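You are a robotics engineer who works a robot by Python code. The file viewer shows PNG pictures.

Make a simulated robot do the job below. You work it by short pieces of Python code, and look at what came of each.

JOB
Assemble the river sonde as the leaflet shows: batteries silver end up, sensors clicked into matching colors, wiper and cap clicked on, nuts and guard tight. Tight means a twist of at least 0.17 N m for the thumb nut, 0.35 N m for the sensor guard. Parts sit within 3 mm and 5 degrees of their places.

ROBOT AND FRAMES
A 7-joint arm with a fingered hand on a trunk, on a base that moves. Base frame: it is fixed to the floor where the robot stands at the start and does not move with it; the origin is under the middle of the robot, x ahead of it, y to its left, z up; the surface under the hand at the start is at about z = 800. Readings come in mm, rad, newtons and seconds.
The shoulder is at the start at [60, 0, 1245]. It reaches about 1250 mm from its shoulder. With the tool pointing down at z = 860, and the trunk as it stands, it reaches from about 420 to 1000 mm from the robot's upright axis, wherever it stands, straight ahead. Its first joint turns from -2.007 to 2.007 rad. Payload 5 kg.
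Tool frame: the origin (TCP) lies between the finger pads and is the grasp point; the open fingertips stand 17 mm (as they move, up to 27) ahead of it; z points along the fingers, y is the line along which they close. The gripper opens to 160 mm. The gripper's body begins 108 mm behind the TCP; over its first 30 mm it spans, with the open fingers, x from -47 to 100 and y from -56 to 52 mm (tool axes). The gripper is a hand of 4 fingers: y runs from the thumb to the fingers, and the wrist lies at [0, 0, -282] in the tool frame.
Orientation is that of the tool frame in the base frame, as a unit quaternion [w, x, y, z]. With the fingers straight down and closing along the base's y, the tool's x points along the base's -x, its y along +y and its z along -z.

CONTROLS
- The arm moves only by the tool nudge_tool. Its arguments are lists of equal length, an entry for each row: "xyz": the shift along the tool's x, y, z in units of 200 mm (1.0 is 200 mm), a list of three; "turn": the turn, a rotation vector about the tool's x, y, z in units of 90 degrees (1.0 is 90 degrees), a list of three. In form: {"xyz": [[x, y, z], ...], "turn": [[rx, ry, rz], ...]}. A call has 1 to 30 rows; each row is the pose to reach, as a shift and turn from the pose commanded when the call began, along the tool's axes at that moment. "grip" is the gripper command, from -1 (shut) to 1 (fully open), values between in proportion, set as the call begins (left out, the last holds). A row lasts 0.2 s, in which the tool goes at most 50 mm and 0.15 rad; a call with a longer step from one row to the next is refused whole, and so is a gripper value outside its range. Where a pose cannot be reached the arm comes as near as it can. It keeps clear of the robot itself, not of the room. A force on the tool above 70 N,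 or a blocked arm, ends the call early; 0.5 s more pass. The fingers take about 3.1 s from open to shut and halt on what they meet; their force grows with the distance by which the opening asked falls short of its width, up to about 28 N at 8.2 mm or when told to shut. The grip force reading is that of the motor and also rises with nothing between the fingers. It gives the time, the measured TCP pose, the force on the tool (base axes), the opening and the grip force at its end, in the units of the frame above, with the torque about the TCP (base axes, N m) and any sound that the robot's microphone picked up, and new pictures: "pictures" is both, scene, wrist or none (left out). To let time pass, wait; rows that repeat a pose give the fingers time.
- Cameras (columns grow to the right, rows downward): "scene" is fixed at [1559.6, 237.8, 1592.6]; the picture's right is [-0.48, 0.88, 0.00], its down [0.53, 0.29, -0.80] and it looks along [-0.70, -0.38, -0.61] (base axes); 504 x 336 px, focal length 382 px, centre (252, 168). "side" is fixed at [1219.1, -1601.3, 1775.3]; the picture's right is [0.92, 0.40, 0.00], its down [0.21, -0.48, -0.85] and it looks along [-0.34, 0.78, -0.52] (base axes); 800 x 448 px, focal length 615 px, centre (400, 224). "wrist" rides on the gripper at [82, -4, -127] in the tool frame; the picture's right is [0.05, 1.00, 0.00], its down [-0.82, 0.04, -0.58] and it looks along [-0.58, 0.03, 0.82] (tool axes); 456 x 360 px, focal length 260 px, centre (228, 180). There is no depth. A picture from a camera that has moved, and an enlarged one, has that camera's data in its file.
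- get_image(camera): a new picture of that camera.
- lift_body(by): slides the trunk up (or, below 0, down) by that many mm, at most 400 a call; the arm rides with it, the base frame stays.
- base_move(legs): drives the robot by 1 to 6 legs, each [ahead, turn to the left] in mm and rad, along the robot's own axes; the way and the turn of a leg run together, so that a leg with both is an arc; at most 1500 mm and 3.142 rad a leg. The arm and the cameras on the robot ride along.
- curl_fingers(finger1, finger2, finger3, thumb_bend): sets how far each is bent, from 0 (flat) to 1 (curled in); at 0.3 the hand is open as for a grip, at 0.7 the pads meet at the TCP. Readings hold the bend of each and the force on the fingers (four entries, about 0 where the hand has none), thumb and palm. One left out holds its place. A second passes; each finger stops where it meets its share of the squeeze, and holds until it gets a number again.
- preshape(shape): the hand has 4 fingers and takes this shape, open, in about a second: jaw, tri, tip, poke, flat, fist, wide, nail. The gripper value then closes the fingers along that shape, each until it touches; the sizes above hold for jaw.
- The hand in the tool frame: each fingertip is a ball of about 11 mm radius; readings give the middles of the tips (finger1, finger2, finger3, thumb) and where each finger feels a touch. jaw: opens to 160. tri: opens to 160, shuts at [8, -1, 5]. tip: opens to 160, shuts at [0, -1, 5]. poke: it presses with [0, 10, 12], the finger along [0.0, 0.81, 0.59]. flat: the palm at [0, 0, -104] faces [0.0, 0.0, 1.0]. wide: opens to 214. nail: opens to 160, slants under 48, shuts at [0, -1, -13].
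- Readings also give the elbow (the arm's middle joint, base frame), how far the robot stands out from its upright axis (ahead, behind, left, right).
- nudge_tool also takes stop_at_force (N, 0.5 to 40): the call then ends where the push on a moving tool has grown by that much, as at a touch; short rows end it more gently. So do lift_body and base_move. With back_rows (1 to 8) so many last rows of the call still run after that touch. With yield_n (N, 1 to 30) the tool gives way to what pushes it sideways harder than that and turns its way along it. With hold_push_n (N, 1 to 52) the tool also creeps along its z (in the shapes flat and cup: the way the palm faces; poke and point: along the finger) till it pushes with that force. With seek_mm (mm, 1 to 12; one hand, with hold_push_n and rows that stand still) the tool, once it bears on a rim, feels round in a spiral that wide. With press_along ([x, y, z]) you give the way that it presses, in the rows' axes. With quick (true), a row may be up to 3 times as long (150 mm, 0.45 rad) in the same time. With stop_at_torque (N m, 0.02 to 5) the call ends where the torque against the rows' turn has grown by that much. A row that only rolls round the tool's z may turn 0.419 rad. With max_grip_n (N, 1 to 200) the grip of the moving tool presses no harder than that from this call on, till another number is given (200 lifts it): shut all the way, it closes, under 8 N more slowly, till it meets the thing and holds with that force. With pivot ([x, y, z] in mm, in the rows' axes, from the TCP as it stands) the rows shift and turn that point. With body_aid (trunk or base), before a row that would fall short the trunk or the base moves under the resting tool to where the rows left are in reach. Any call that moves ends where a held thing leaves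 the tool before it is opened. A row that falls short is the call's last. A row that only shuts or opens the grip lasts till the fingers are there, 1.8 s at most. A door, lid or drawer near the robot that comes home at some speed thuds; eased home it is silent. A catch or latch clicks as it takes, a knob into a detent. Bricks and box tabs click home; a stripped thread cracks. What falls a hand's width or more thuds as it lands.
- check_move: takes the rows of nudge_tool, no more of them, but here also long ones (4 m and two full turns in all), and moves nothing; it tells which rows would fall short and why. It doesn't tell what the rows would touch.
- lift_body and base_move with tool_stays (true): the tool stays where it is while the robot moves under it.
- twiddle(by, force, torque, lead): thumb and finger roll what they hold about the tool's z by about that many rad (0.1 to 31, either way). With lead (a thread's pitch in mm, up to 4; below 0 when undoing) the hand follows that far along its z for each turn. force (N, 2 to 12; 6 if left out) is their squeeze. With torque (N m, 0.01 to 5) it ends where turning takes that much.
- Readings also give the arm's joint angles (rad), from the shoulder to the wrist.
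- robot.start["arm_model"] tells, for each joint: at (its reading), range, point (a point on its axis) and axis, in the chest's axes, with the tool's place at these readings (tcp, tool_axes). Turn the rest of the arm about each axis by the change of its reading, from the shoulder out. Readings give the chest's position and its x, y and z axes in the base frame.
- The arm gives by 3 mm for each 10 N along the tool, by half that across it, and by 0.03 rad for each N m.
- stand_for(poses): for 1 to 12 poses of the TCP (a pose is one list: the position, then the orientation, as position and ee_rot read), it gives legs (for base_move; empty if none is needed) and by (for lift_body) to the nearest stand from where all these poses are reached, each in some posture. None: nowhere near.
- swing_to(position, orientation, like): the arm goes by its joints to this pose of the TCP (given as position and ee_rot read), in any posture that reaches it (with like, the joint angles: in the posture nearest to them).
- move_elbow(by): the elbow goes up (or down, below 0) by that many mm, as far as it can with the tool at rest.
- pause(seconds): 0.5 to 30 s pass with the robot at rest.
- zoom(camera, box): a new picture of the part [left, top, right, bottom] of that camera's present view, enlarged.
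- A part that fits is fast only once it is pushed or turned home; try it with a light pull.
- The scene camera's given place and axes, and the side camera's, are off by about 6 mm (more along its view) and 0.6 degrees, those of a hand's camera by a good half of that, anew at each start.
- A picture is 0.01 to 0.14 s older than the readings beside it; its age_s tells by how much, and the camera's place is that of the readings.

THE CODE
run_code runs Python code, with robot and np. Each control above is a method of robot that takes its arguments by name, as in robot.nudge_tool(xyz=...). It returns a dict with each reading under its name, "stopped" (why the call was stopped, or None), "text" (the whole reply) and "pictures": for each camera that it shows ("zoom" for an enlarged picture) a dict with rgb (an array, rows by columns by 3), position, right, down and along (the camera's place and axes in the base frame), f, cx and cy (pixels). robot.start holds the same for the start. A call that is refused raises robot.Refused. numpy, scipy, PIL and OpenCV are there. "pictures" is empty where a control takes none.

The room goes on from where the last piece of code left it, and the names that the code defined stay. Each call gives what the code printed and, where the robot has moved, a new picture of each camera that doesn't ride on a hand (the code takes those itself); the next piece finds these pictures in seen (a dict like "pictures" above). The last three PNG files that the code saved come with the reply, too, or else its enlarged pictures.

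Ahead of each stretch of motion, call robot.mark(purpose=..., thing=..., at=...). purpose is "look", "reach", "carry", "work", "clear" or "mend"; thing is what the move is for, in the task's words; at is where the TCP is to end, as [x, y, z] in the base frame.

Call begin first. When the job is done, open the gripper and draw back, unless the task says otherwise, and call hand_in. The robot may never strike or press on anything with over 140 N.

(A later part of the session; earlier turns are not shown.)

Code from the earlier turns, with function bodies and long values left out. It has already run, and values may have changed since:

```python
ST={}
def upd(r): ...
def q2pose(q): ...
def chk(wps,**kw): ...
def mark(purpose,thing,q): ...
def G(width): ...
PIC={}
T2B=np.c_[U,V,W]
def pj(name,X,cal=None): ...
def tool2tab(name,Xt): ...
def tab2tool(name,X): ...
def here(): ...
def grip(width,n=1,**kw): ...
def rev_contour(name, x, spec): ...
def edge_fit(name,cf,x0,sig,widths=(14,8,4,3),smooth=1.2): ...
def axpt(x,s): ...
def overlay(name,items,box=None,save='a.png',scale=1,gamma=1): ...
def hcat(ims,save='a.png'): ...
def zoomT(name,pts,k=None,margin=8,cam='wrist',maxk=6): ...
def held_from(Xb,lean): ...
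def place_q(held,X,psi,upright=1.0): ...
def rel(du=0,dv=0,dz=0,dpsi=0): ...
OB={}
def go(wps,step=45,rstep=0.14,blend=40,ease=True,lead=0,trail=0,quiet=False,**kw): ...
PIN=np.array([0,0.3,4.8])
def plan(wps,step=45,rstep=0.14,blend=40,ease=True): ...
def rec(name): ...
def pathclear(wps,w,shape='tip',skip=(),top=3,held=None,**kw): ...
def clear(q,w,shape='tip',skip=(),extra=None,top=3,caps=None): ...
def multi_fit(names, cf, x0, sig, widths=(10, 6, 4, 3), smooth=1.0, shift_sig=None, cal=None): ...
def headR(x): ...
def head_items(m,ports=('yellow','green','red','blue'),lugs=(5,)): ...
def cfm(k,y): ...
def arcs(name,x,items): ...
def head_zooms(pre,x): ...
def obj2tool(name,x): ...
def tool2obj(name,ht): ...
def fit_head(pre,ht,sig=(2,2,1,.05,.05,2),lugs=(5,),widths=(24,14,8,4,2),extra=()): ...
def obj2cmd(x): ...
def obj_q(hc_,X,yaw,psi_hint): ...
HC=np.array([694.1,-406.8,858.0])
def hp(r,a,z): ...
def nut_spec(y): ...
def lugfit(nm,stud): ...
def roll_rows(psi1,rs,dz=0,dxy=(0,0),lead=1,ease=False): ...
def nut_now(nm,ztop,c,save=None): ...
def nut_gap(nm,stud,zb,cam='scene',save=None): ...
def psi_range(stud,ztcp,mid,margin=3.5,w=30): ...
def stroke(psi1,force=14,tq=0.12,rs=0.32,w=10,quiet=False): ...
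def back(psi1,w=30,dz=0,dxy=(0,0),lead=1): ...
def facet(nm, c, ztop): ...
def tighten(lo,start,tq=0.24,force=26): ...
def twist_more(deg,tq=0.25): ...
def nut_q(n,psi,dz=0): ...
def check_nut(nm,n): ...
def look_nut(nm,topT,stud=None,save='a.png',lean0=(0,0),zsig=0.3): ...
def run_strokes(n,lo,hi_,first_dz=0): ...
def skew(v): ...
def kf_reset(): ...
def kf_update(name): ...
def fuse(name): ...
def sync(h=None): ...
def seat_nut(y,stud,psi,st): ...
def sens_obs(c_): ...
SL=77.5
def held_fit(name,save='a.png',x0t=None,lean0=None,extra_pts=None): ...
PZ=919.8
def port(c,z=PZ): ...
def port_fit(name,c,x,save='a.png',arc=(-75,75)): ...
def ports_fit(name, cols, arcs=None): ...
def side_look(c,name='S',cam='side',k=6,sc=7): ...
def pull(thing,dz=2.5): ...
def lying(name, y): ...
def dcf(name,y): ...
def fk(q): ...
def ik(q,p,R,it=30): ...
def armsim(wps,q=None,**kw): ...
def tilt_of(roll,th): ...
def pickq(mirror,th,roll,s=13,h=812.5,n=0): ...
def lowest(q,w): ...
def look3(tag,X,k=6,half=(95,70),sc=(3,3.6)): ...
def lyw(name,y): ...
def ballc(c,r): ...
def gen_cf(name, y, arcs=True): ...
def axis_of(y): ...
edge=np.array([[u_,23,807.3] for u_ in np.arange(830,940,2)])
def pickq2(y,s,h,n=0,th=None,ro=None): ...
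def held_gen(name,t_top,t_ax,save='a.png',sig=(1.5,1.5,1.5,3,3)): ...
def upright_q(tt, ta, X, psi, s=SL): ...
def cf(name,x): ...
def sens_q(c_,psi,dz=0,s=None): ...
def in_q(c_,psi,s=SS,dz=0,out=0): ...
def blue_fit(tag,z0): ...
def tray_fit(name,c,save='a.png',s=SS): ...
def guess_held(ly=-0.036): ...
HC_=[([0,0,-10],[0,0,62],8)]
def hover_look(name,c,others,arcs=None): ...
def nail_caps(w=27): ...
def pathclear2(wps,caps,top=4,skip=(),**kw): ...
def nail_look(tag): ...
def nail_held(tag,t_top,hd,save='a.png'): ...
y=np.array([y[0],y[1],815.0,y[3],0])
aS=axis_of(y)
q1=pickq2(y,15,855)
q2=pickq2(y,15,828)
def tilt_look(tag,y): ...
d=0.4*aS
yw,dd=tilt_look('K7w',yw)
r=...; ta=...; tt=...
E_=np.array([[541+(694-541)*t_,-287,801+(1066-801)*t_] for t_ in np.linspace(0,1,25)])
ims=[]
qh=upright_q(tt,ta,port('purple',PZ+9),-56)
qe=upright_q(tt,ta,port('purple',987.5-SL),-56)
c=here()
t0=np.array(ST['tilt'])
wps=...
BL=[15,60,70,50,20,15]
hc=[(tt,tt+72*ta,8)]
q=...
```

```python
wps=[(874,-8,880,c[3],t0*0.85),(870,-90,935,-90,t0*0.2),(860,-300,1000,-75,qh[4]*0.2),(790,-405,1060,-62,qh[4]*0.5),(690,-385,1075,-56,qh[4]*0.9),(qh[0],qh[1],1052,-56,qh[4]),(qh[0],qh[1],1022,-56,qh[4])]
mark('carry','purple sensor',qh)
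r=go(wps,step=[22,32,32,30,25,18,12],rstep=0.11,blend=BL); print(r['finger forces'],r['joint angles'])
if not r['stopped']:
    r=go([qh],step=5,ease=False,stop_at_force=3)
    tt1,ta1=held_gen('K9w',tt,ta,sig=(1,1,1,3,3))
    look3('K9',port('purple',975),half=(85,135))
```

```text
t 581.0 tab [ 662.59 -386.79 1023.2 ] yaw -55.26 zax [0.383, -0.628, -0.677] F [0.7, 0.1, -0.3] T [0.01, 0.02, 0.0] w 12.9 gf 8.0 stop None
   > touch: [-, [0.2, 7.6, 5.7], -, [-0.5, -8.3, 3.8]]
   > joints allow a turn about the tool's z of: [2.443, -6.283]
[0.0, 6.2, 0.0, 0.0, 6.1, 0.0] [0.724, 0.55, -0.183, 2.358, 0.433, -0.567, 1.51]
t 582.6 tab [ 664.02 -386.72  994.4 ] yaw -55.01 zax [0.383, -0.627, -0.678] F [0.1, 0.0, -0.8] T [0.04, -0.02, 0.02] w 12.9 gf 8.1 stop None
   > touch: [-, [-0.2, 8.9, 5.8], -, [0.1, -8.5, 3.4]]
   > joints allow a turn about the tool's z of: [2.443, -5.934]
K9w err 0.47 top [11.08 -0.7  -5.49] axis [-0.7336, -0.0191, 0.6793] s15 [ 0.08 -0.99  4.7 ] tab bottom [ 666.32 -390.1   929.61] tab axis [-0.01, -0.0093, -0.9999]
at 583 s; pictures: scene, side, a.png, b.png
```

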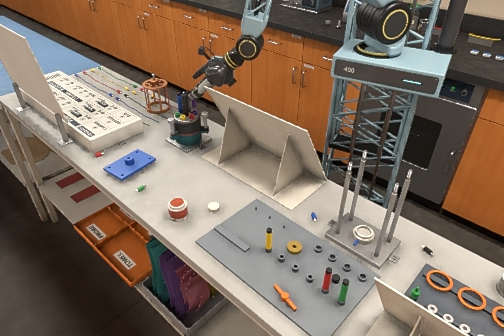

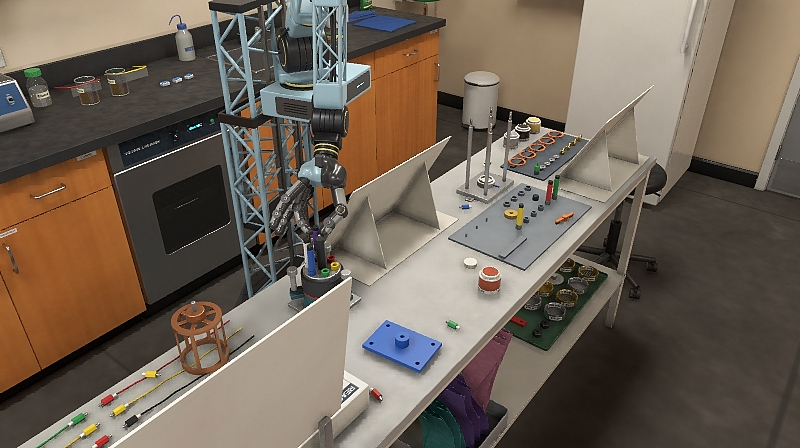

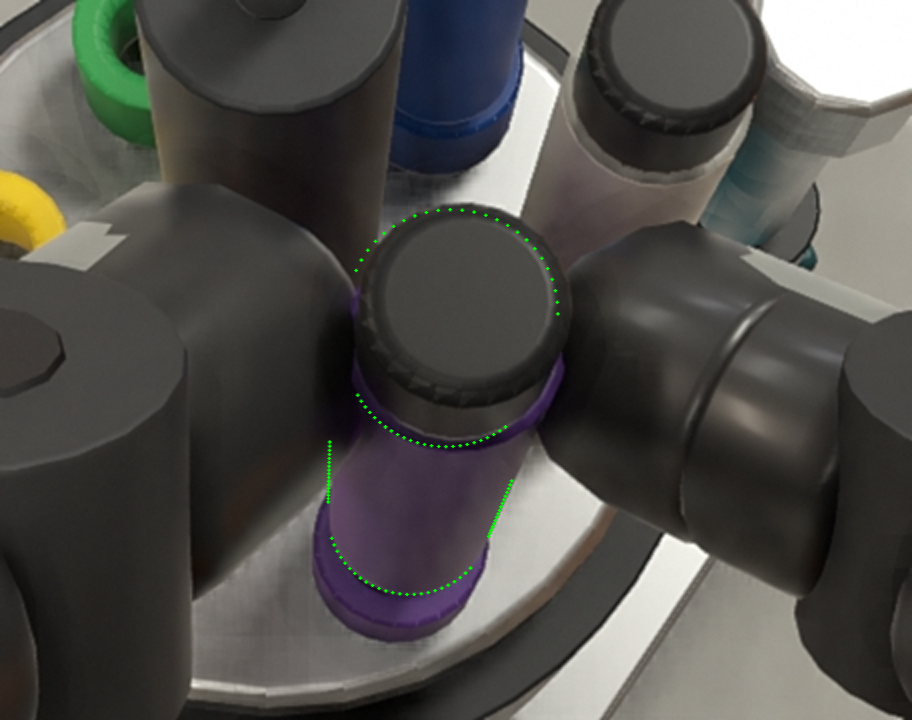

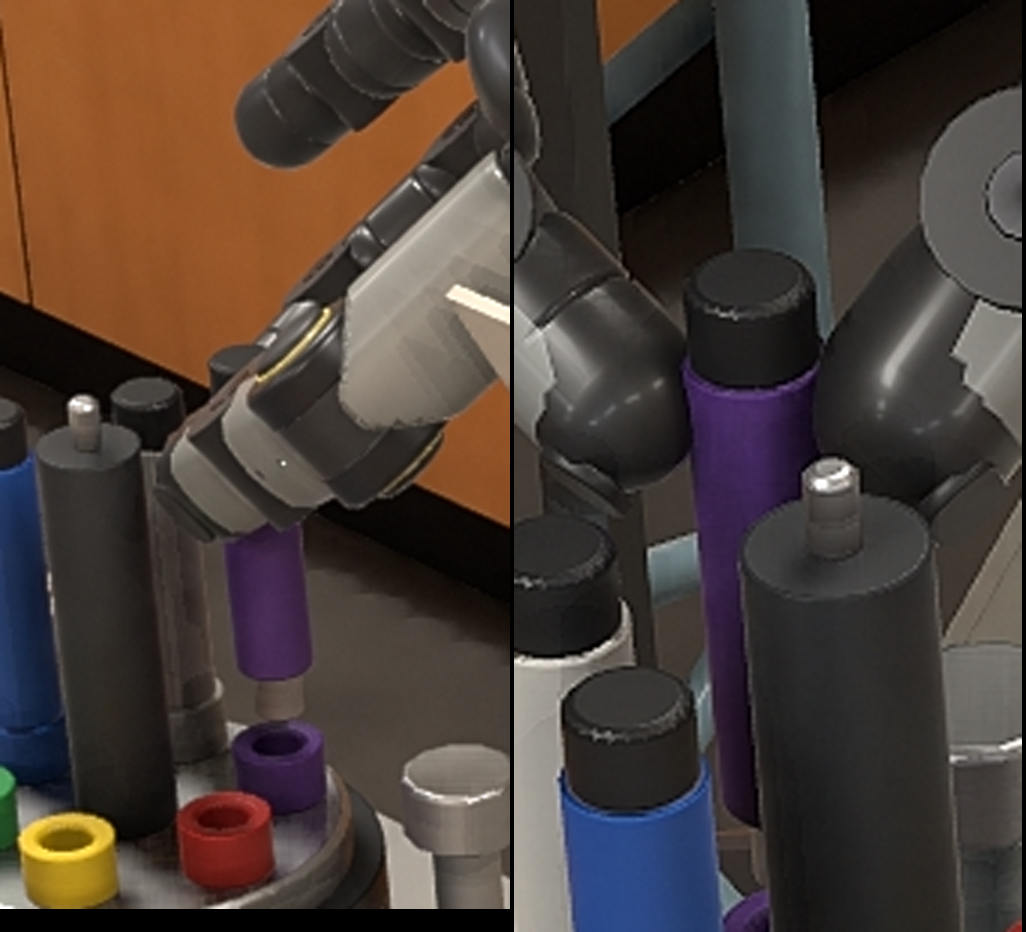

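```python
Pb=port('purple')
def cf(name,x):
    if name.endswith('scene'):
        L=[rev_contour(name,x,[('s',45,64,8),('c',66.6,8,-75,75),('c',SL,5,-70,70),('s',71,76,5)]),rev_contour(name,[*Pb,0,0],[('c',0,9.47,-150,150),('s',1,6,9.47)]),rev_contour(name,[*port('red'),0,0],[('c',0,9.47,-180,180)]),rev_contour(name,[*port('yellow'),0,0],[('c',0,9.47,-180,180)])]
    elif name.endswith('side'):
        L=[rev_contour(name,x,[('c',0,7.2,100,260),('s',2,8,7.2),('c',10,8,-60,60),('s',28,45,8,(-1,))]),rev_contour(name,[HC[0],HC[1],991.2,0,0],[('c',0,10.3,-120,120),('s',2,30,10.3)])]
    else:
        L=[rev_contour(name,x,[('c',0,7.4,110,250),('c',66.6,8,-70,70),('s',52,64,8)]),rev_contour(name,[*Pb,0,0],[('c',0,9.47,-90,90),('c',12,9.47,-45,45)])]
    return np.vstack([l[0] for l in L]),np.vstack([l[1] for l in L])
def fit3(tag,cf,top,scs=(4.5,4,2.2),sig=(2,2,2,0.02,0.02)):
    N=[tag+'scene',tag+'side',tag+'w']
    x,sh,err=multi_fit(N,cf,[*top,0.0,0.0],sig,widths=(7,4,3,2),smooth=0.8,shift_sig=dict(zip(N,(2,2,5))))
    print(np.round(x,4).tolist(),np.round(sh,1).tolist(),err,'plug-port',axpt(x,SL)-Pb,'top-port',np.array(x[:3])-Pb)
    ims=[]
    for i,n_ in enumerate(N):
        P=cf(n_,x)[0]; uv=pj(n_,P); p=PIC[n_]; p['cx']+=sh[i][0]; p['cy']+=sh[i][1]
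        ims.append(overlay(n_,[P],np.r_[uv.min(0)-12,uv.max(0)+12],save=None,scale=scs[i])); p['cx']-=sh[i][0]; p['cy']-=sh[i][1]
    hcat(ims); return x
x=fit3('K9',cf,tool2tab('K9w',tt1)+[-0.5,-0.6,-1])
```

```text
[666.1601, -390.0969, 1005.4634, -0.0047, 0.0032] [[0.1, -1.6], [-1.0, -1.8], [-1.7, -3.7]] {'K9scene': 0.34, 'K9side': 0.44, 'K9w': 0.25} plug-port [-0.51  1.1   8.16] top-port [-0.14  0.85 85.66]
at 583 s; pictures: a.png
```

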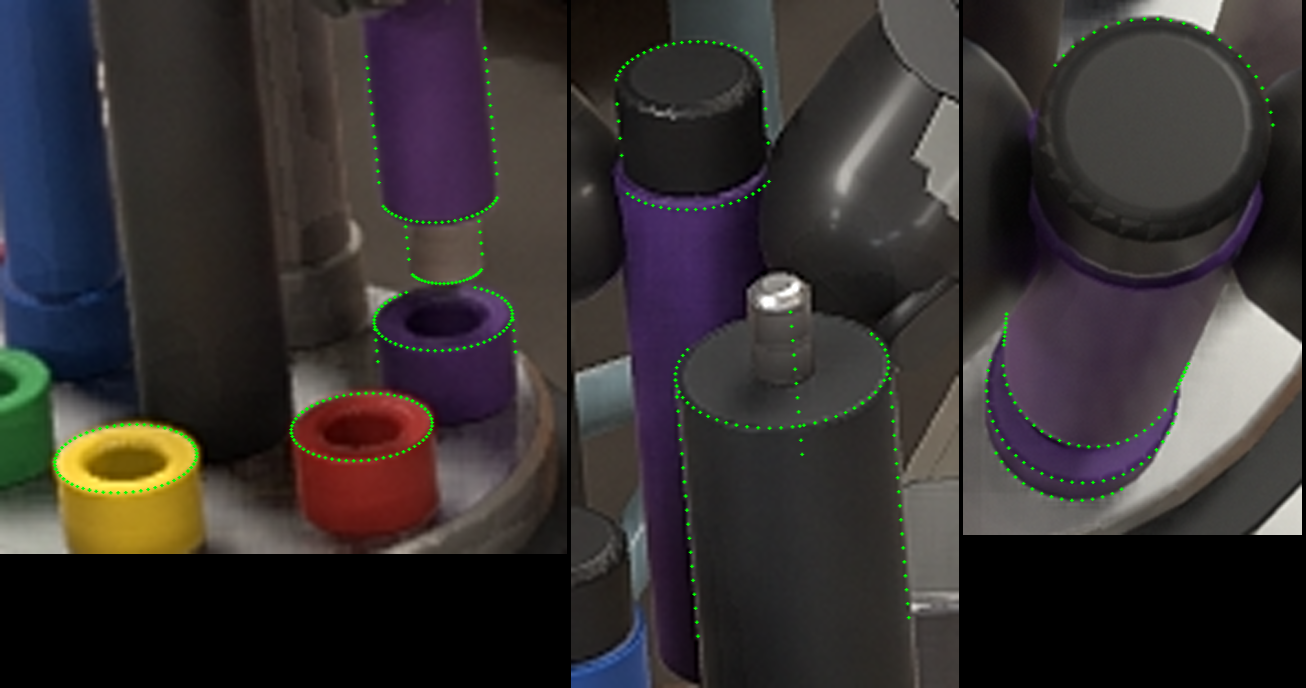

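```python
def seat(thing,du,dv,h,lead_in=5):
    mark('work',thing,rel(du,dv,-h-10.3))
    r=go([rel(du,dv,-h+4),rel(du,dv,-h-lead_in)],step=[3,4],blend=1,ease=False,stop_at_force=4)
    if r['stopped']: return r
    return go([rel(dz=-(20-lead_in))],step=2,ease=False,stop_at_force=12,grip=-1,max_grip_n=28)
r=seat('purple sensor',0.4,-1.0,8.2); print(r['finger forces'],here())
if 'snap' in r['text']:
    r=pull('purple sensor',float(np.clip((r['ft_force'][2]+2.8)/2.4,1,4)))
hcat([side_look('purple','S2','scene')])
```

```text
t 583.9 tab [ 664.16 -388.02  981.6 ] yaw -55.01 zax [0.383, -0.627, -0.678] F [0.1, -0.1, -0.1] T [-0.02, -0.01, -0.01] w 12.9 gf 8.7 stop None
   > touch: [-, [-1.0, 8.2, 4.9], -, [0.3, -8.0, 4.9]]
   > joints allow a turn about the tool's z of: [2.443, -5.585]
t 585.7 tab [ 664.2  -387.39  976.9 ] yaw -55.02 zax [0.383, -0.631, -0.675] F [0.6, 0.3, 1.4] T [-0.02, 0.04, -0.02] w 12.8 gf 28.1 stop stopped in row 6: the force on the tool changed by as much as was asked; the commanded pose now lies on the row's line, as far along as the tool got
   > touch: [-, [0.6, 8.4, 5.5], -, [-0.3, -6.9, 4.2]]
   > joints allow a turn about the tool's z of: [2.443, -5.585]
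   > heard: snap
   > stopped in row 6: the force on the tool changed by as much as was asked; the commanded pose now lies on the row's line, as far along as the tool got
[0.0, 25.1, 0.0, 0.1, 25.6, 0.1] [ 664.55 -388.5   976.9   -56.02]
t 586.8 tab [ 663.69 -387.43  977.4 ] yaw -55.08 zax [0.383, -0.629, -0.676] F [0.9, 0.6, -2.5] T [0.01, 0.02, 0.04] w 12.0 gf 27.8 stop None
   > mean force: [1.58, 0.12, -1.53]
   > touch: [-, [-0.3, 8.1, 5.4], -, [0.0, -8.0, 4.4]]
   > joints allow a turn about the tool's z of: [2.443, -5.585]
at 587 s; pictures: scene, side, a.png
```

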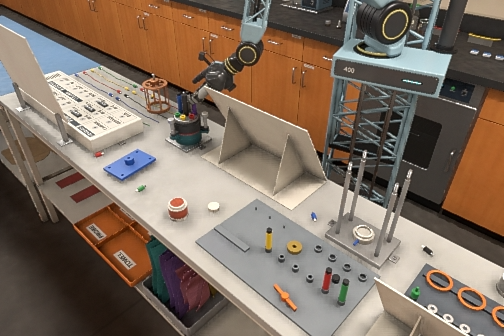

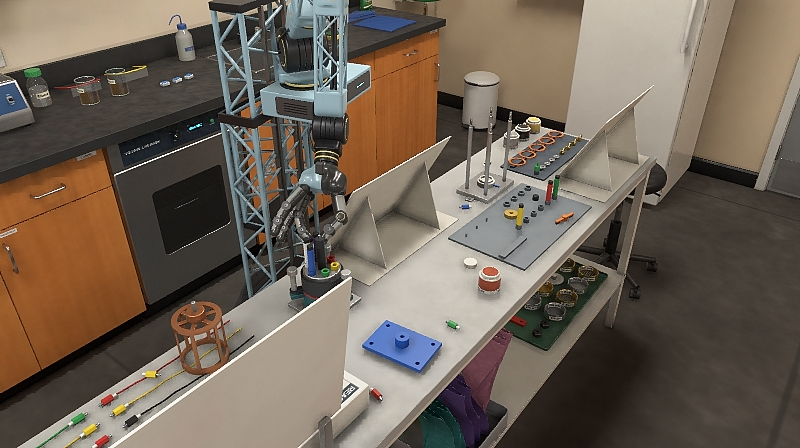

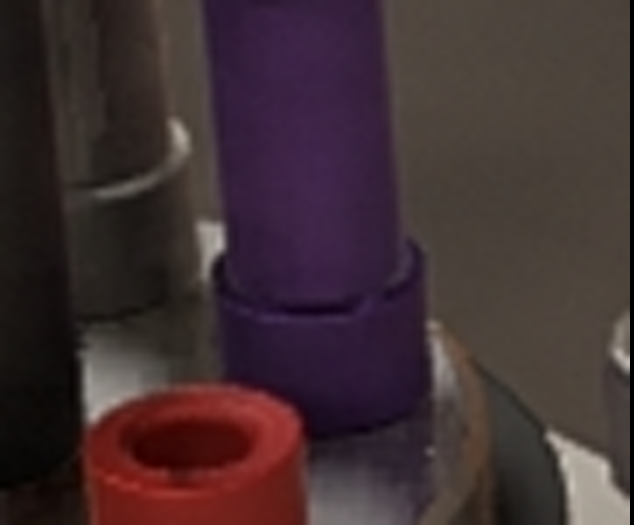

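```python
r=pull('purple sensor',1.2)
OB['in_purple']=sens_obs('purple')
c=here(); t0=np.array(ST['tilt']); zt=T2B.T@ST['cR'].as_matrix()[:,2]
print([(p_,clear(sens_q('green',p_),29,skip=('s_green',),top=1)[0][:2]) for p_ in (-90,-70,-55,-45)])
qpk=sens_q('green',-70); print(qpk)
q1=(c[0]-5,c[1]+7,1040,c[3],t0)
wps=[q1,(690,-385,1075,-56,t0*0.85),(790,-400,1065,-60,t0*0.4),(890,-250,1040,-65,t0*0),(905,200,985,-70),(qpk[0],qpk[1]-8,940,-70),(qpk[0],qpk[1],915,-70),qpk]
BL=[15,20,50,80,100,20,10]
print(pathclear(wps,22,top=8,blend=BL)); armsim(wps,blend=BL); chk(wps)
```

```text
t 587.5 tab [ 663.19 -387.87  977.8 ] yaw -55.17 zax [0.381, -0.629, -0.677] F [2.0, 1.8, -6.2] T [0.05, -0.04, 0.01] w 12.7 gf 28.0 stop None
   > mean force: [1.8, 1.57, -5.59]
   > touch: [-, [0.4, 7.0, 4.8], -, [0.7, -7.7, 4.3]]
   > joints allow a turn about the tool's z of: [2.443, -5.585]
[(-90, (32.7, 's_red')), (-70, (24.6, 's_red')), (-55, (18.0, 's_red')), (-45, (12.9, 's_red'))]
(np.float64(906.0983124084337), np.float64(421.99966169857015), np.float64(878.5999999999999), -70)
[(1.3, 's_green', 'f0', [906.0, 422.0, 884.0, -70.0]), (3.2, 'in_purple', 't0', [664.0, -388.0, 986.0, -56.0]), (7.8, 'post', 't0', [664.0, -388.0, 986.0, -56.0]), (8.4, 'in_white', 'f0', [664.0, -388.0, 986.0, -56.0]), (9.9, 'leaf', 't2', [664.0, -388.0, 986.0, -56.0]), (24.1, 's_red', 'f0', [906.0, 422.0, 884.0, -70.0]), (31.3, 'pole0', 'o', [906.0, 304.0, 963.0, -70.0]), (33.2, 'pole1', 'o', [906.0, 422.0, 908.0, -70.0])]
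 end q [-0.65  1.2  -0.77  1.34  0.9   0.97  2.74] max err 0.0 min margin 0.2 forearm axis to leaf2 158 elbow [ 510.  409. 1399.] j6 [ 906.  422. 1160.]
every row is in reach
fingertips at the last pose, as now bent (base frame): [[894.0, 135.0, 872.0], [970.0, 172.0, 872.0], [889.0, 195.0, 872.0], [1002.0, 174.0, 874.0]]
at 588 s; pictures: scene, side
```

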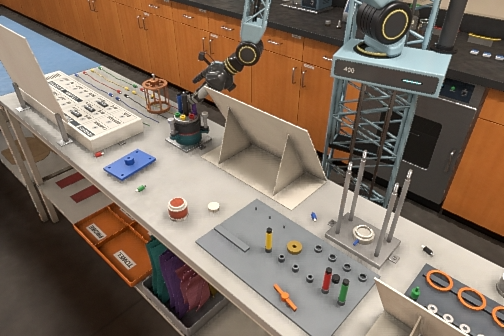

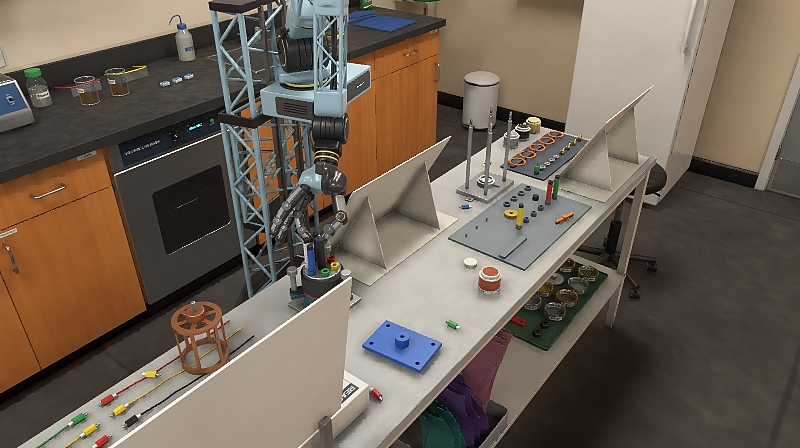

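```python
qpk=sens_q('green',-55)
mark('clear','purple sensor',q1)
r=go([rel(0,0,-1.8)],ease=False,grip=G(21),trail=2)
r=go([(c[0]-1,c[1]+1,1000,c[3],t0),q1],step=[10,18],blend=8)
wps=[(690,-385,1075,-56,t0*0.85),(790,-400,1065,-58,t0*0.4),(890,-250,1040,-60,t0*0),(905,200,985,-58),(qpk[0],qpk[1]-8,940,-55),(qpk[0],qpk[1],915,-55),qpk]
BL=[20,50,80,100,20,10]
pc=pathclear(wps,29,top=4,blend=BL); print(pc)
if pc[0][0]>3:
    mark('reach','green sensor',qpk)
    go(wps,step=[25,35,45,45,45,25,13],blend=BL,grip=G(29))
    x,d=tray_fit('GR1','green')
```

```text
t 589.3 tab [ 662.72 -387.68  978.6 ] yaw -55.17 zax [0.381, -0.629, -0.677] F [-1.0, 1.1, 0.7] T [0.01, -0.02, 0.01] w 22.3 gf 0.0 stop None
   > mean force: [0.19, 0.76, -0.08]
   > joints allow a turn about the tool's z of: [2.443, -5.585]
t 591.1 tab [ 657.29 -380.55 1038.5 ] yaw -55.17 zax [0.381, -0.629, -0.677] F [0.4, -0.6, 0.5] T [0.0, 0.0, 0.01] w 22.3 gf 0.1 stop None
   > joints allow a turn about the tool's z of: [2.443, -6.283]
[(4.9, 's_green', 'f0', [906.0, 422.0, 884.0, -55.0]), (15.0, 'leaf', 't2', [664.0, -382.0, 1045.0, -56.0]), (18.0, 's_red', 'f0', [906.0, 422.0, 879.0, -55.0]), (34.5, 'leaf2', 't2', [906.0, 420.0, 919.0, -55.0])]
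t 597.5 tab [907.87 422.57 876.1 ] yaw -55.21 zax [-0.003, -0.001, -1.0] F [-0.4, -0.4, 0.2] T [0.0, 0.02, -0.01] w 31.0 gf 0.0 stop None
   > joints allow a turn about the tool's z of: [0.524, -6.283]
GR1 [905.912, 421.899, 888.501, 0.003, -0.004] 0.53 tool [-0.03  1.51  3.26] shift [-1.58 -1.07  1.55]
GR1 cmd [906.72 422.26 877.44] read-cmd [ 1.15  0.31 -1.34] cam-cmd [ 0.88  1.4  -1.41] yaw err -0.15 zax [-0.0043, -0.0013, -1.0]
[[29.9, 125.3, -15.5], [-0.3, 25.2, 5.9], [-30.7, 124.8, -14.9], [-0.4, -26.5, 4.6]]
at 598 s; pictures: scene, side, a.png
```

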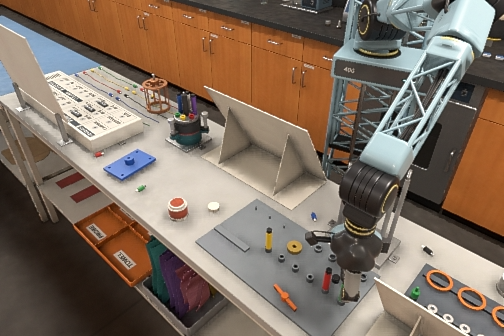

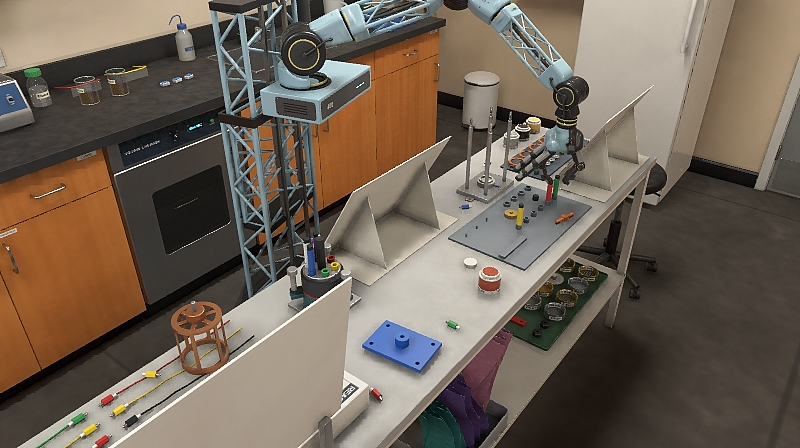

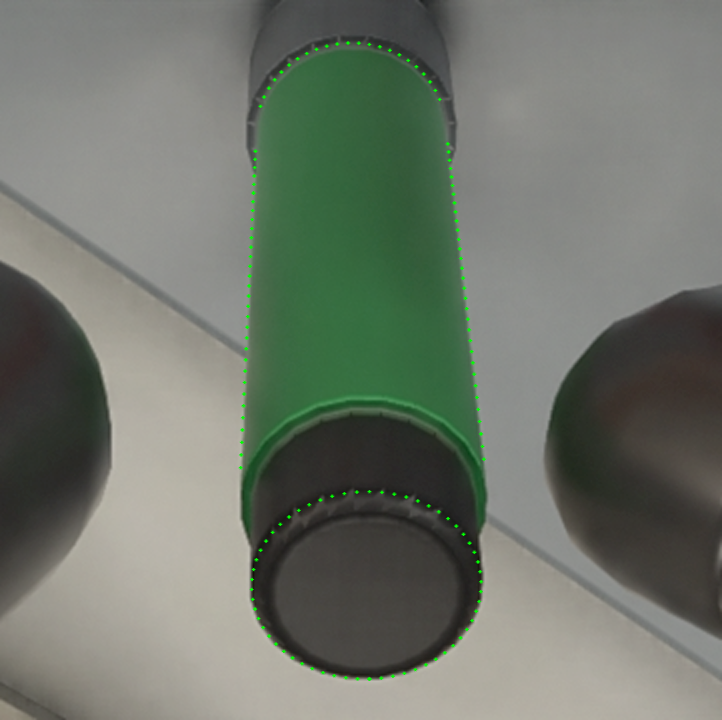

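```python
q=rel(-1.4,-0.95,0); mark('reach','green sensor',q)
go([q],ease=False,grip=G(21))
r=grip(0,max_grip_n=26); print(r['bend'])
HELD={'top':np.array([0,0,-11.8])}
x=held_fit('GR2',lean0=(0,0),save=None)
OB.pop('s_green',None)
mark('carry','green sensor',port('green',992))
r=go([rel(dz=13)],step=4,trail=5); print(r['finger forces'],r['bend'],r['fingertips'])
x=held_fit('GR3')
```

```text
t 598.2 tab [906.09 422.61 876.2 ] yaw -55.21 zax [-0.003, -0.001, -1.0] F [0.1, -0.6, 0.2] T [-0.04, 0.02, 0.0] w 25.1 gf 12.8 stop None
   > joints allow a turn about the tool's z of: [0.524, -6.283]
t 599.3 tab [906.02 422.49 876.  ] yaw -55.21 zax [-0.003, -0.001, -1.0] F [-0.8, 0.1, -0.4] T [-0.05, 0.02, 0.02] w 16.2 gf 26.1 stop None
   > mean force: [-0.36, -0.14, -0.01]
   > touch: [-, [0.3, 6.9, 4.0], -, [-0.2, -10.2, 3.5]]
   > joints allow a turn about the tool's z of: [0.524, -6.283]
   tips [0.3, 13.3, 3.7] [0.3, -19.1, 3.4] [0.1, 21.8, 0.0, 0.0, 21.3, 0.0]
[0.14, 0.69, 0.14, 0.66]
GR2 [906.324, 424.022, 888.691, -0.002, -0.019] 0.23 tool top [ -1.71  -1.49 -12.04] bottom [-0.55 -0.84 65.45] tab bottom [906.16 422.51 811.21]
t 601.4 tab [905.9  421.42 889.2 ] yaw -55.21 zax [-0.003, -0.001, -1.0] F [0.0, 0.5, -0.8] T [-0.02, -0.02, 0.01] w 16.2 gf 26.0 stop None
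   > mean force: [-0.01, 0.04, -0.1]
   > touch: [-, [-0.5, 6.9, 4.2], -, [0.4, -9.4, 2.3]]
   > joints allow a turn about the tool's z of: [0.524, -6.283]
[0.0, 21.5, 0.0, 0.0, 21.3, 0.0] [0.16, 0.69, 0.26, 0.66] [[30.4, 105.5, -0.4], [0.3, 13.3, 3.7], [-30.2, 94.6, 4.0], [0.3, -19.1, 3.4]]
GR3 [905.727, 423.748, 901.545, 0.009, -0.011] 0.24 tool top [ -1.7   -1.31 -12.09] bottom [-0.58 -1.5  65.4 ] tab bottom [906.41 422.9  824.05]
at 601 s; pictures: scene, side, a.png
```

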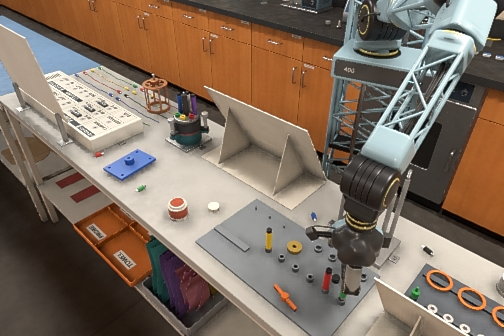

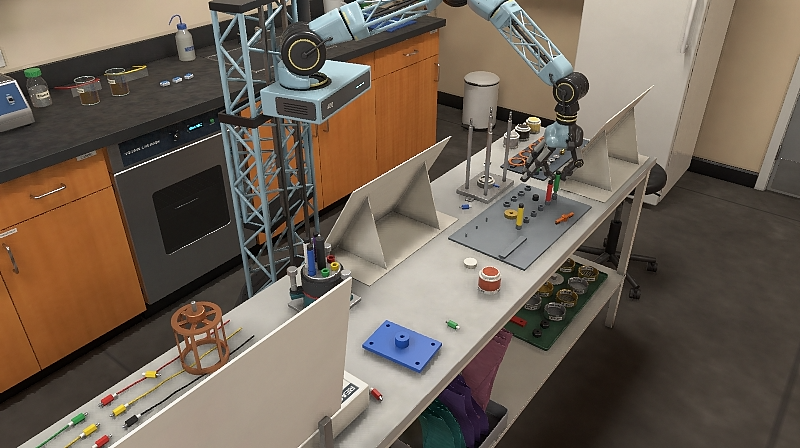

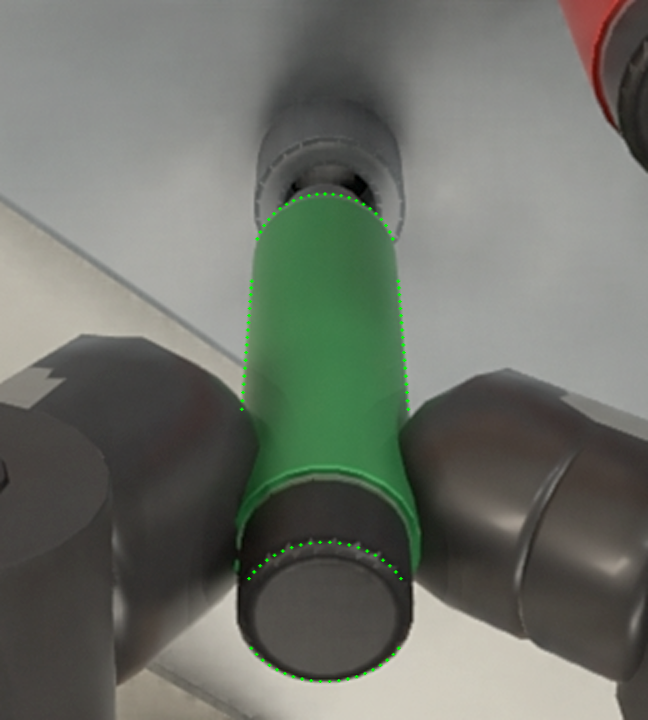

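```python
r=go([rel(dz=80)],step=25); print(r['finger forces'],r['bend'])
if not r['stopped']:
    x=held_fit('GR4')
    held=held_from(axpt(x,SL),x[3:5]); qh=place_q(held,port('green',PZ+7),-4); print(qh)
    c=here()
    wps=[(925,330,972,-55),(915,100,975,-45),(885,-200,990,-25),(800,-400,1015,-8),(qh[0]+10,qh[1]-2,1018,-4,qh[4]),qh]
    BL=[40,80,80,50,12]
    print(pathclear(wps,14,held=HC_,top=8,blend=BL)); armsim(wps,blend=BL); chk(wps)
    print(clear(place_q(held,port('green',987.5-SL),-4),21,top=3))
```

```text
t 602.9 tab [905.53 421.63 969.6 ] yaw -55.21 zax [-0.003, -0.001, -1.0] F [0.3, 0.0, 0.0] T [0.03, -0.01, 0.02] w 16.2 gf 26.0 stop None
   > touch: [-, [0.2, 6.9, 4.1], -, [0.7, -9.2, 2.7]]
   > joints allow a turn about the tool's z of: [0.524, -6.283]
[0.0, 21.4, 0.1, 0.0, 21.5, 0.0] [0.16, 0.69, 0.26, 0.66]
GR4 [906.159, 423.821, 981.5, 0.006, -0.009] 0.22 tool top [ -1.72  -1.32 -12.04] bottom [-0.87 -1.52 65.46] tab bottom [906.65 423.15 904.  ]
(np.float64(723.3386548999822), np.float64(-424.327786274957), np.float64(992.4482906234473), -4, array([-0.13, -0.56,  0.  ]))
[(2.5, 'port_green', 'held', [723.0, -424.0, 992.0, -4.0]), (7.4, 'post', 't0', [723.0, -424.0, 992.0, -4.0]), (10.0, 'in_blue', 'f0', [723.0, -424.0, 992.0, -4.0]), (12.0, 's_red', 'held', [915.0, 380.0, 971.0, -55.0]), (14.5, 'hbody', 'held', [723.0, -424.0, 992.0, -4.0]), (16.2, 's_yellow', 'held', [919.0, 189.0, 974.0, -49.0]), (21.8, 'nutB', 'held', [782.0, -405.0, 1016.0, -7.0]), (29.4, 'port_yellow', 'held', [730.0, -426.0, 1009.0, -4.0])]
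 end q [ 0.63  0.81 -0.52  1.65  0.5   0.82  0.53] max err 0.0 min margin 0.46 forearm axis to leaf2 230 elbow [ 547. -107. 1561.] j6 [ 726. -424. 1274.]
every row is in reach
fingertips at the last pose, as now bent (base frame): [[582.0, -707.0, 992.0], [583.0, -610.0, 988.0], [528.0, -677.0, 988.0], [594.0, -579.0, 989.0]]
[(8.1, 'post', 't0'), (9.4, 'in_blue', 'f0'), (38.4, 'in_purple', 't0')]
at 603 s; pictures: scene, side, a.png
```

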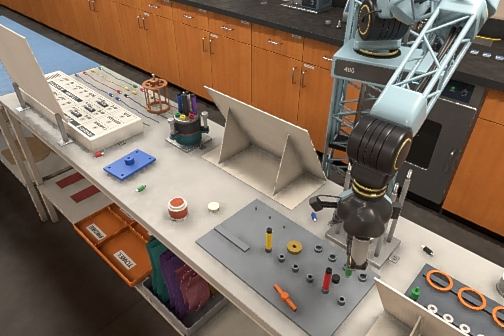

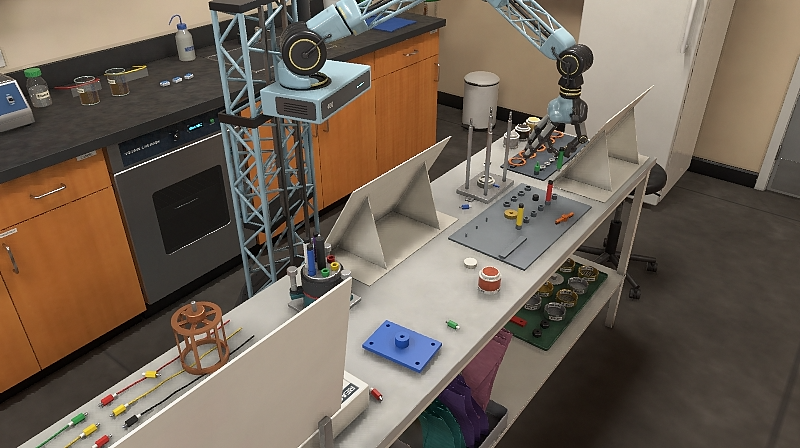

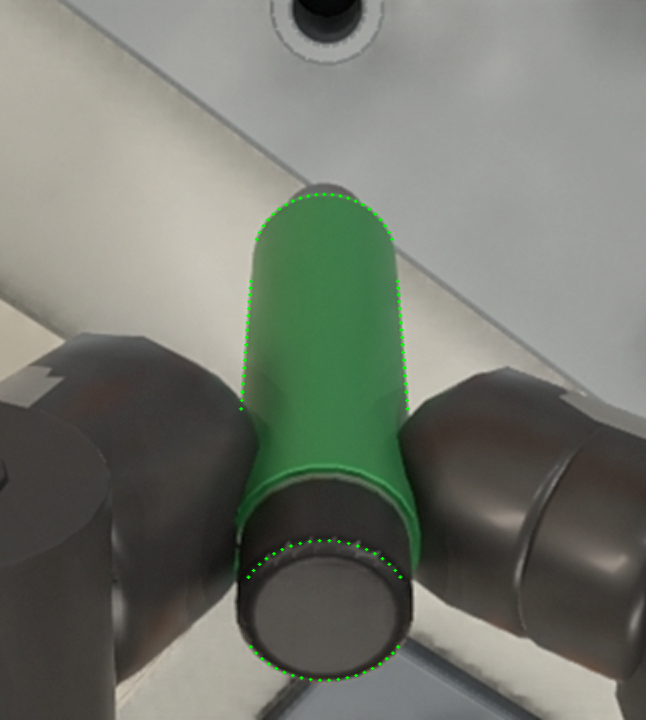

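```python
wps=[(928,330,976,-55),(915,100,977,-45),(885,-200,990,-25),(800,-400,1015,-8),(qh[0]+10,qh[1]-2,1018,-4,qh[4]),qh]
print(len(plan(wps,[32,40,40,40,28,12],0.14,BL)))
mark('carry','green sensor',qh)
r=go(wps,step=[32,40,40,40,28,12],blend=BL); print(r['finger forces'])
if not r['stopped']: x,xp=hover_look('GR5','green',['yellow'],{'yellow':(-100,100)})
```

```text
28
t 609.0 tab [ 722.8  -424.49  992.6 ] yaw -4.11 zax [-0.016, -0.002, -1.0] F [-1.1, 0.5, -0.3] T [0.02, 0.02, -0.02] w 16.1 gf 26.1 stop None
   > touch: [-, [0.6, 6.9, 3.7], -, [-0.3, -8.8, 2.4]]
   > joints allow a turn about the tool's z of: [2.793, -4.712]
[0.1, 21.5, 0.0, 0.0, 21.5, 0.1]
GR5 [721.528, -423.054, 1004.058, 0.007, 0.007] 0.51 tool top [ -1.41  -1.1  -12.2 ] bottom [ 0.13 -1.96 65.28] tab bottom [ 722.05 -422.52  926.56]
ports shift [-0.66  0.4   0.08] 0.5 plug - port [ 0.81 -0.27  6.68]
GR5 cmd [ 723.01 -424.3   992.12] read-cmd [-0.22 -0.19  0.48] cam-cmd [-1.06  0.27 -1.57] yaw err -0.02 zax [-0.0139, -0.0028, -0.9999]
at 609 s; pictures: scene, side, a.png
```

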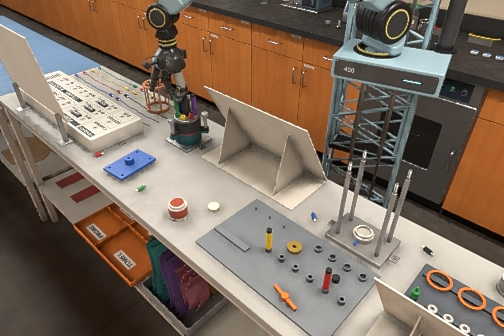

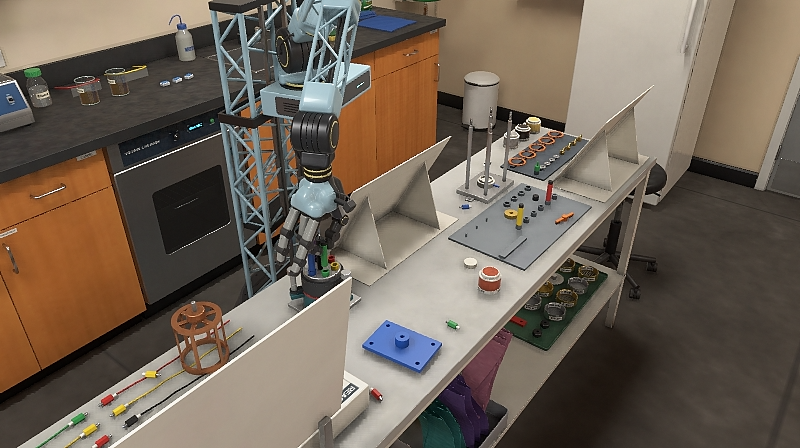

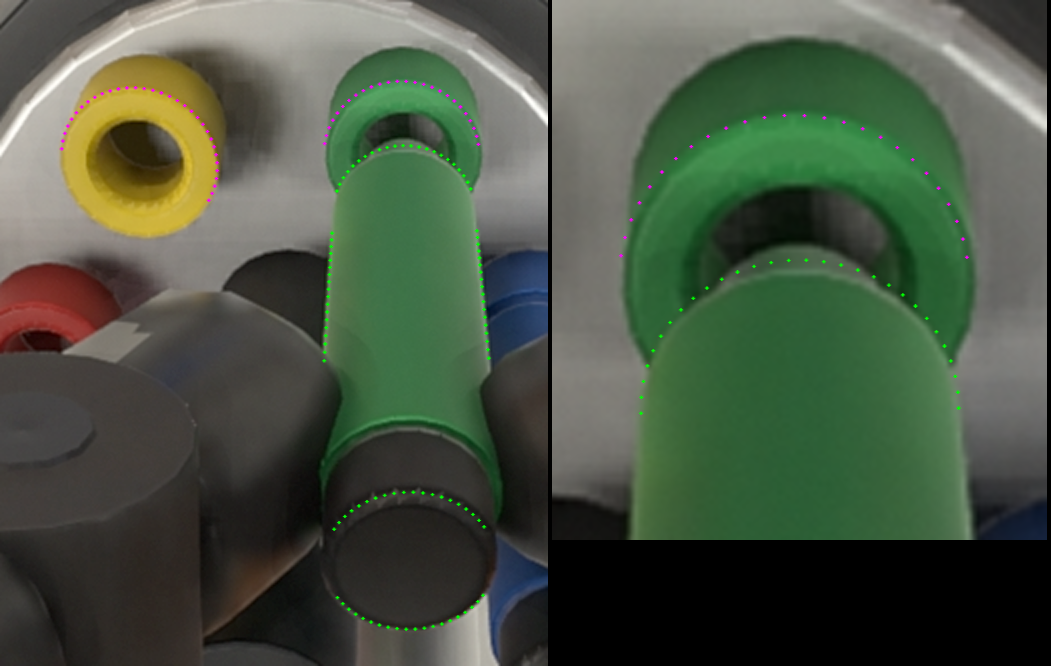

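```python
mark('work','green sensor',rel(-0.1,0.2,-17))
r=go([rel(-0.1,0.2,-12),rel(-0.1,0.2,-23)],step=[4,2],blend=1,ease=False,stop_at_force=11); print(r['finger forces'],here())
if 'snap' in r['text']:
    r=pull('green sensor',float(np.clip((r['ft_force'][2]+3.3)/2.9,1,4)))
hcat([side_look('green'),side_look('green','S2','scene')])
```

```text
t 611.5 tab [ 721.95 -424.82  974.9 ] yaw -4.12 zax [-0.016, -0.004, -1.0] F [-2.1, 0.9, 2.3] T [-0.02, 0.02, -0.02] w 16.3 gf 26.1 stop stopped in row 9: the force on the tool changed by as much as was asked; the commanded pose now lies on the row's line, as far along as the tool got
   > touch: [-, [0.6, 6.8, 3.5], -, [-0.2, -9.2, 3.4]]
   > joints allow a turn about the tool's z of: [2.793, -4.712]
   > heard: snap
   > stopped in row 9: the force on the tool changed by as much as was asked; the commanded pose now lies on the row's line, as far along as the tool got
[0.1, 23.1, 0.0, 0.0, 23.7, 0.1] [ 722.91 -424.1   974.9    -4.02]
t 612.2 tab [ 721.85 -424.85  975.1 ] yaw -4.12 zax [-0.016, -0.004, -1.0] F [-1.0, 1.3, -2.2] T [-0.03, -0.02, -0.01] w 16.3 gf 26.0 stop None
   > mean force: [-0.94, 0.55, -1.12]
   > touch: [-, [0.2, 6.5, 3.7], -, [0.3, -9.2, 2.8]]
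   > joints allow a turn about the tool's z of: [2.793, -4.712]
at 612 s; pictures: scene, side, a.png
```

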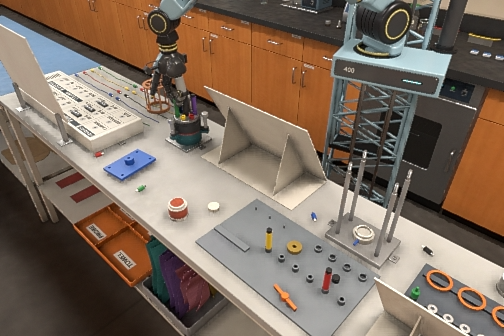

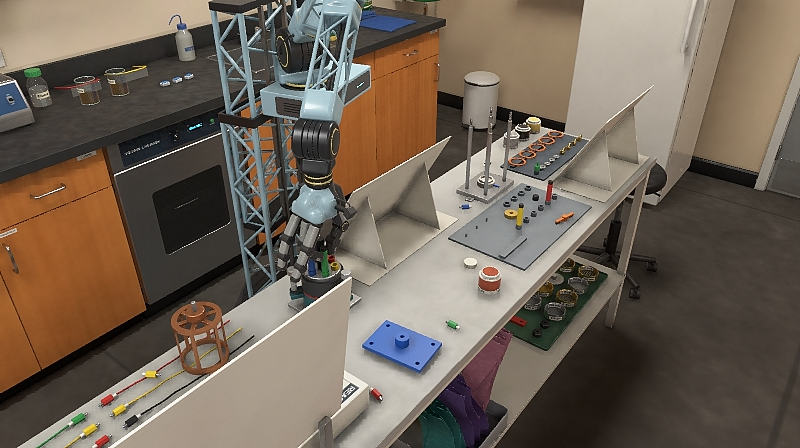

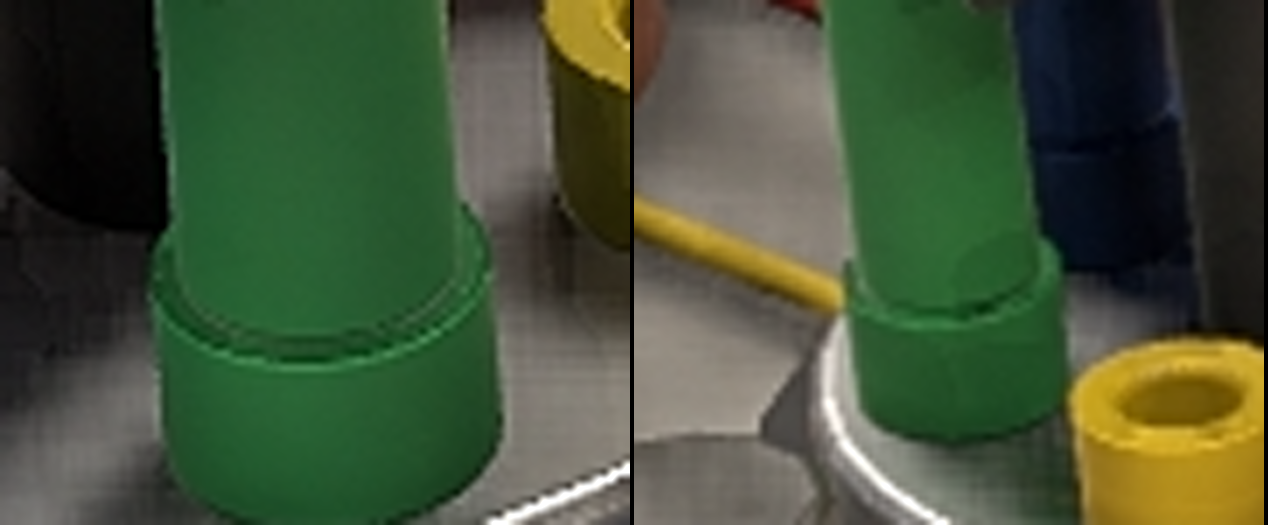

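```python
r=pull('green sensor',0.8)
if 'pop' not in r['text'] and r['ft_force'][2]<-1.5:
    OB['in_green']=sens_obs('green'); SS=16.0
    c=here(); q1=(c[0]+3,c[1],1015,c[3],np.zeros(3)); mark('clear','green sensor',q1)
    r=go([rel(0,0,-1.2)],ease=False,grip=G(22),trail=2)
    r=go([q1],step=16)
    qpk=sens_q('red',62)
    wps=[(810,-390,1025,10),(895,-200,1020,35),(905,200,975,60),(qpk[0],qpk[1]-12,935,62),(qpk[0],qpk[1],912,62),qpk]
    BL=[50,80,100,20,10]
    pc=pathclear(wps,29,top=5,blend=BL); print(pc)
    if pc[0][0]>3:
        mark('reach','red sensor',qpk)
        go(wps,step=[40,45,45,45,25,13],blend=BL,grip=G(29))
        x,d=tray_fit('RD1','red',s=16)
```

```text
t 612.9 tab [ 721.98 -424.92  975.1 ] yaw -4.12 zax [-0.016, -0.004, -1.0] F [-0.8, 3.0, -2.2] T [-0.04, 0.04, 0.01] w 16.3 gf 26.5 stop None
   > mean force: [-1.95, 2.46, -2.08]
   > touch: [-, [-0.1, 7.0, 4.1], -, [0.6, -8.5, 3.3]]
   > joints allow a turn about the tool's z of: [2.793, -4.712]
t 613.9 tab [ 722.06 -425.21  975.1 ] yaw -4.12 zax [-0.016, -0.004, -1.0] F [-0.1, -0.4, 0.3] T [0.0, 0.02, -0.01] w 22.1 gf 0.0 stop None
   > mean force: [-0.66, 0.46, 0.46]
   > joints allow a turn about the tool's z of: [2.793, -4.712]
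t 615.1 tab [ 726.26 -422.73 1013.  ] yaw -4.00 zax [0.0, -0.004, -1.0] F [-0.2, -0.8, -0.1] T [-0.01, 0.0, 0.01] w 22.8 gf 0.1 stop None
   > joints allow a turn about the tool's z of: [2.793, -4.712]
[(6.2, 's_red', 't0', [905.0, 376.0, 883.0, 62.0]), (16.5, 'in_green', 'f0', [732.0, -422.0, 1016.0, -3.0]), (24.2, 'post', 't0', [732.0, -422.0, 1016.0, -3.0]), (25.5, 'in_blue', 'f0', [732.0, -422.0, 1016.0, -3.0]), (36.2, 'leaf2', 'cam', [905.0, 376.0, 878.0, 62.0])]
t 620.5 tab [905.78 376.67 876.6 ] yaw 62.03 zax [0.003, -0.0, -1.0] F [-0.5, -0.1, 1.0] T [0.01, 0.04, 0.01] w 27.2 gf 0.1 stop None
   > joints allow a turn about the tool's z of: [2.793, -4.538]
RD1 [905.839, 376.349, 888.644, -0.0, -0.001] 0.25 tool [-0.22 -0.03  4.4 ] shift [ 0.22 -0.36  0.4 ]
RD1 cmd [905.6  376.31 877.38] read-cmd [ 0.18  0.35 -0.78] cam-cmd [ 1.25  0.43 -0.55] yaw err -0.09 zax [0.0019, 0.0001, -1.0]
[[30.3, 123.7, -14.5], [-0.3, 25.4, 6.7], [-30.3, 125.4, -14.4], [0.3, -27.1, 3.8]]
at 621 s; pictures: scene, side, a.png
```

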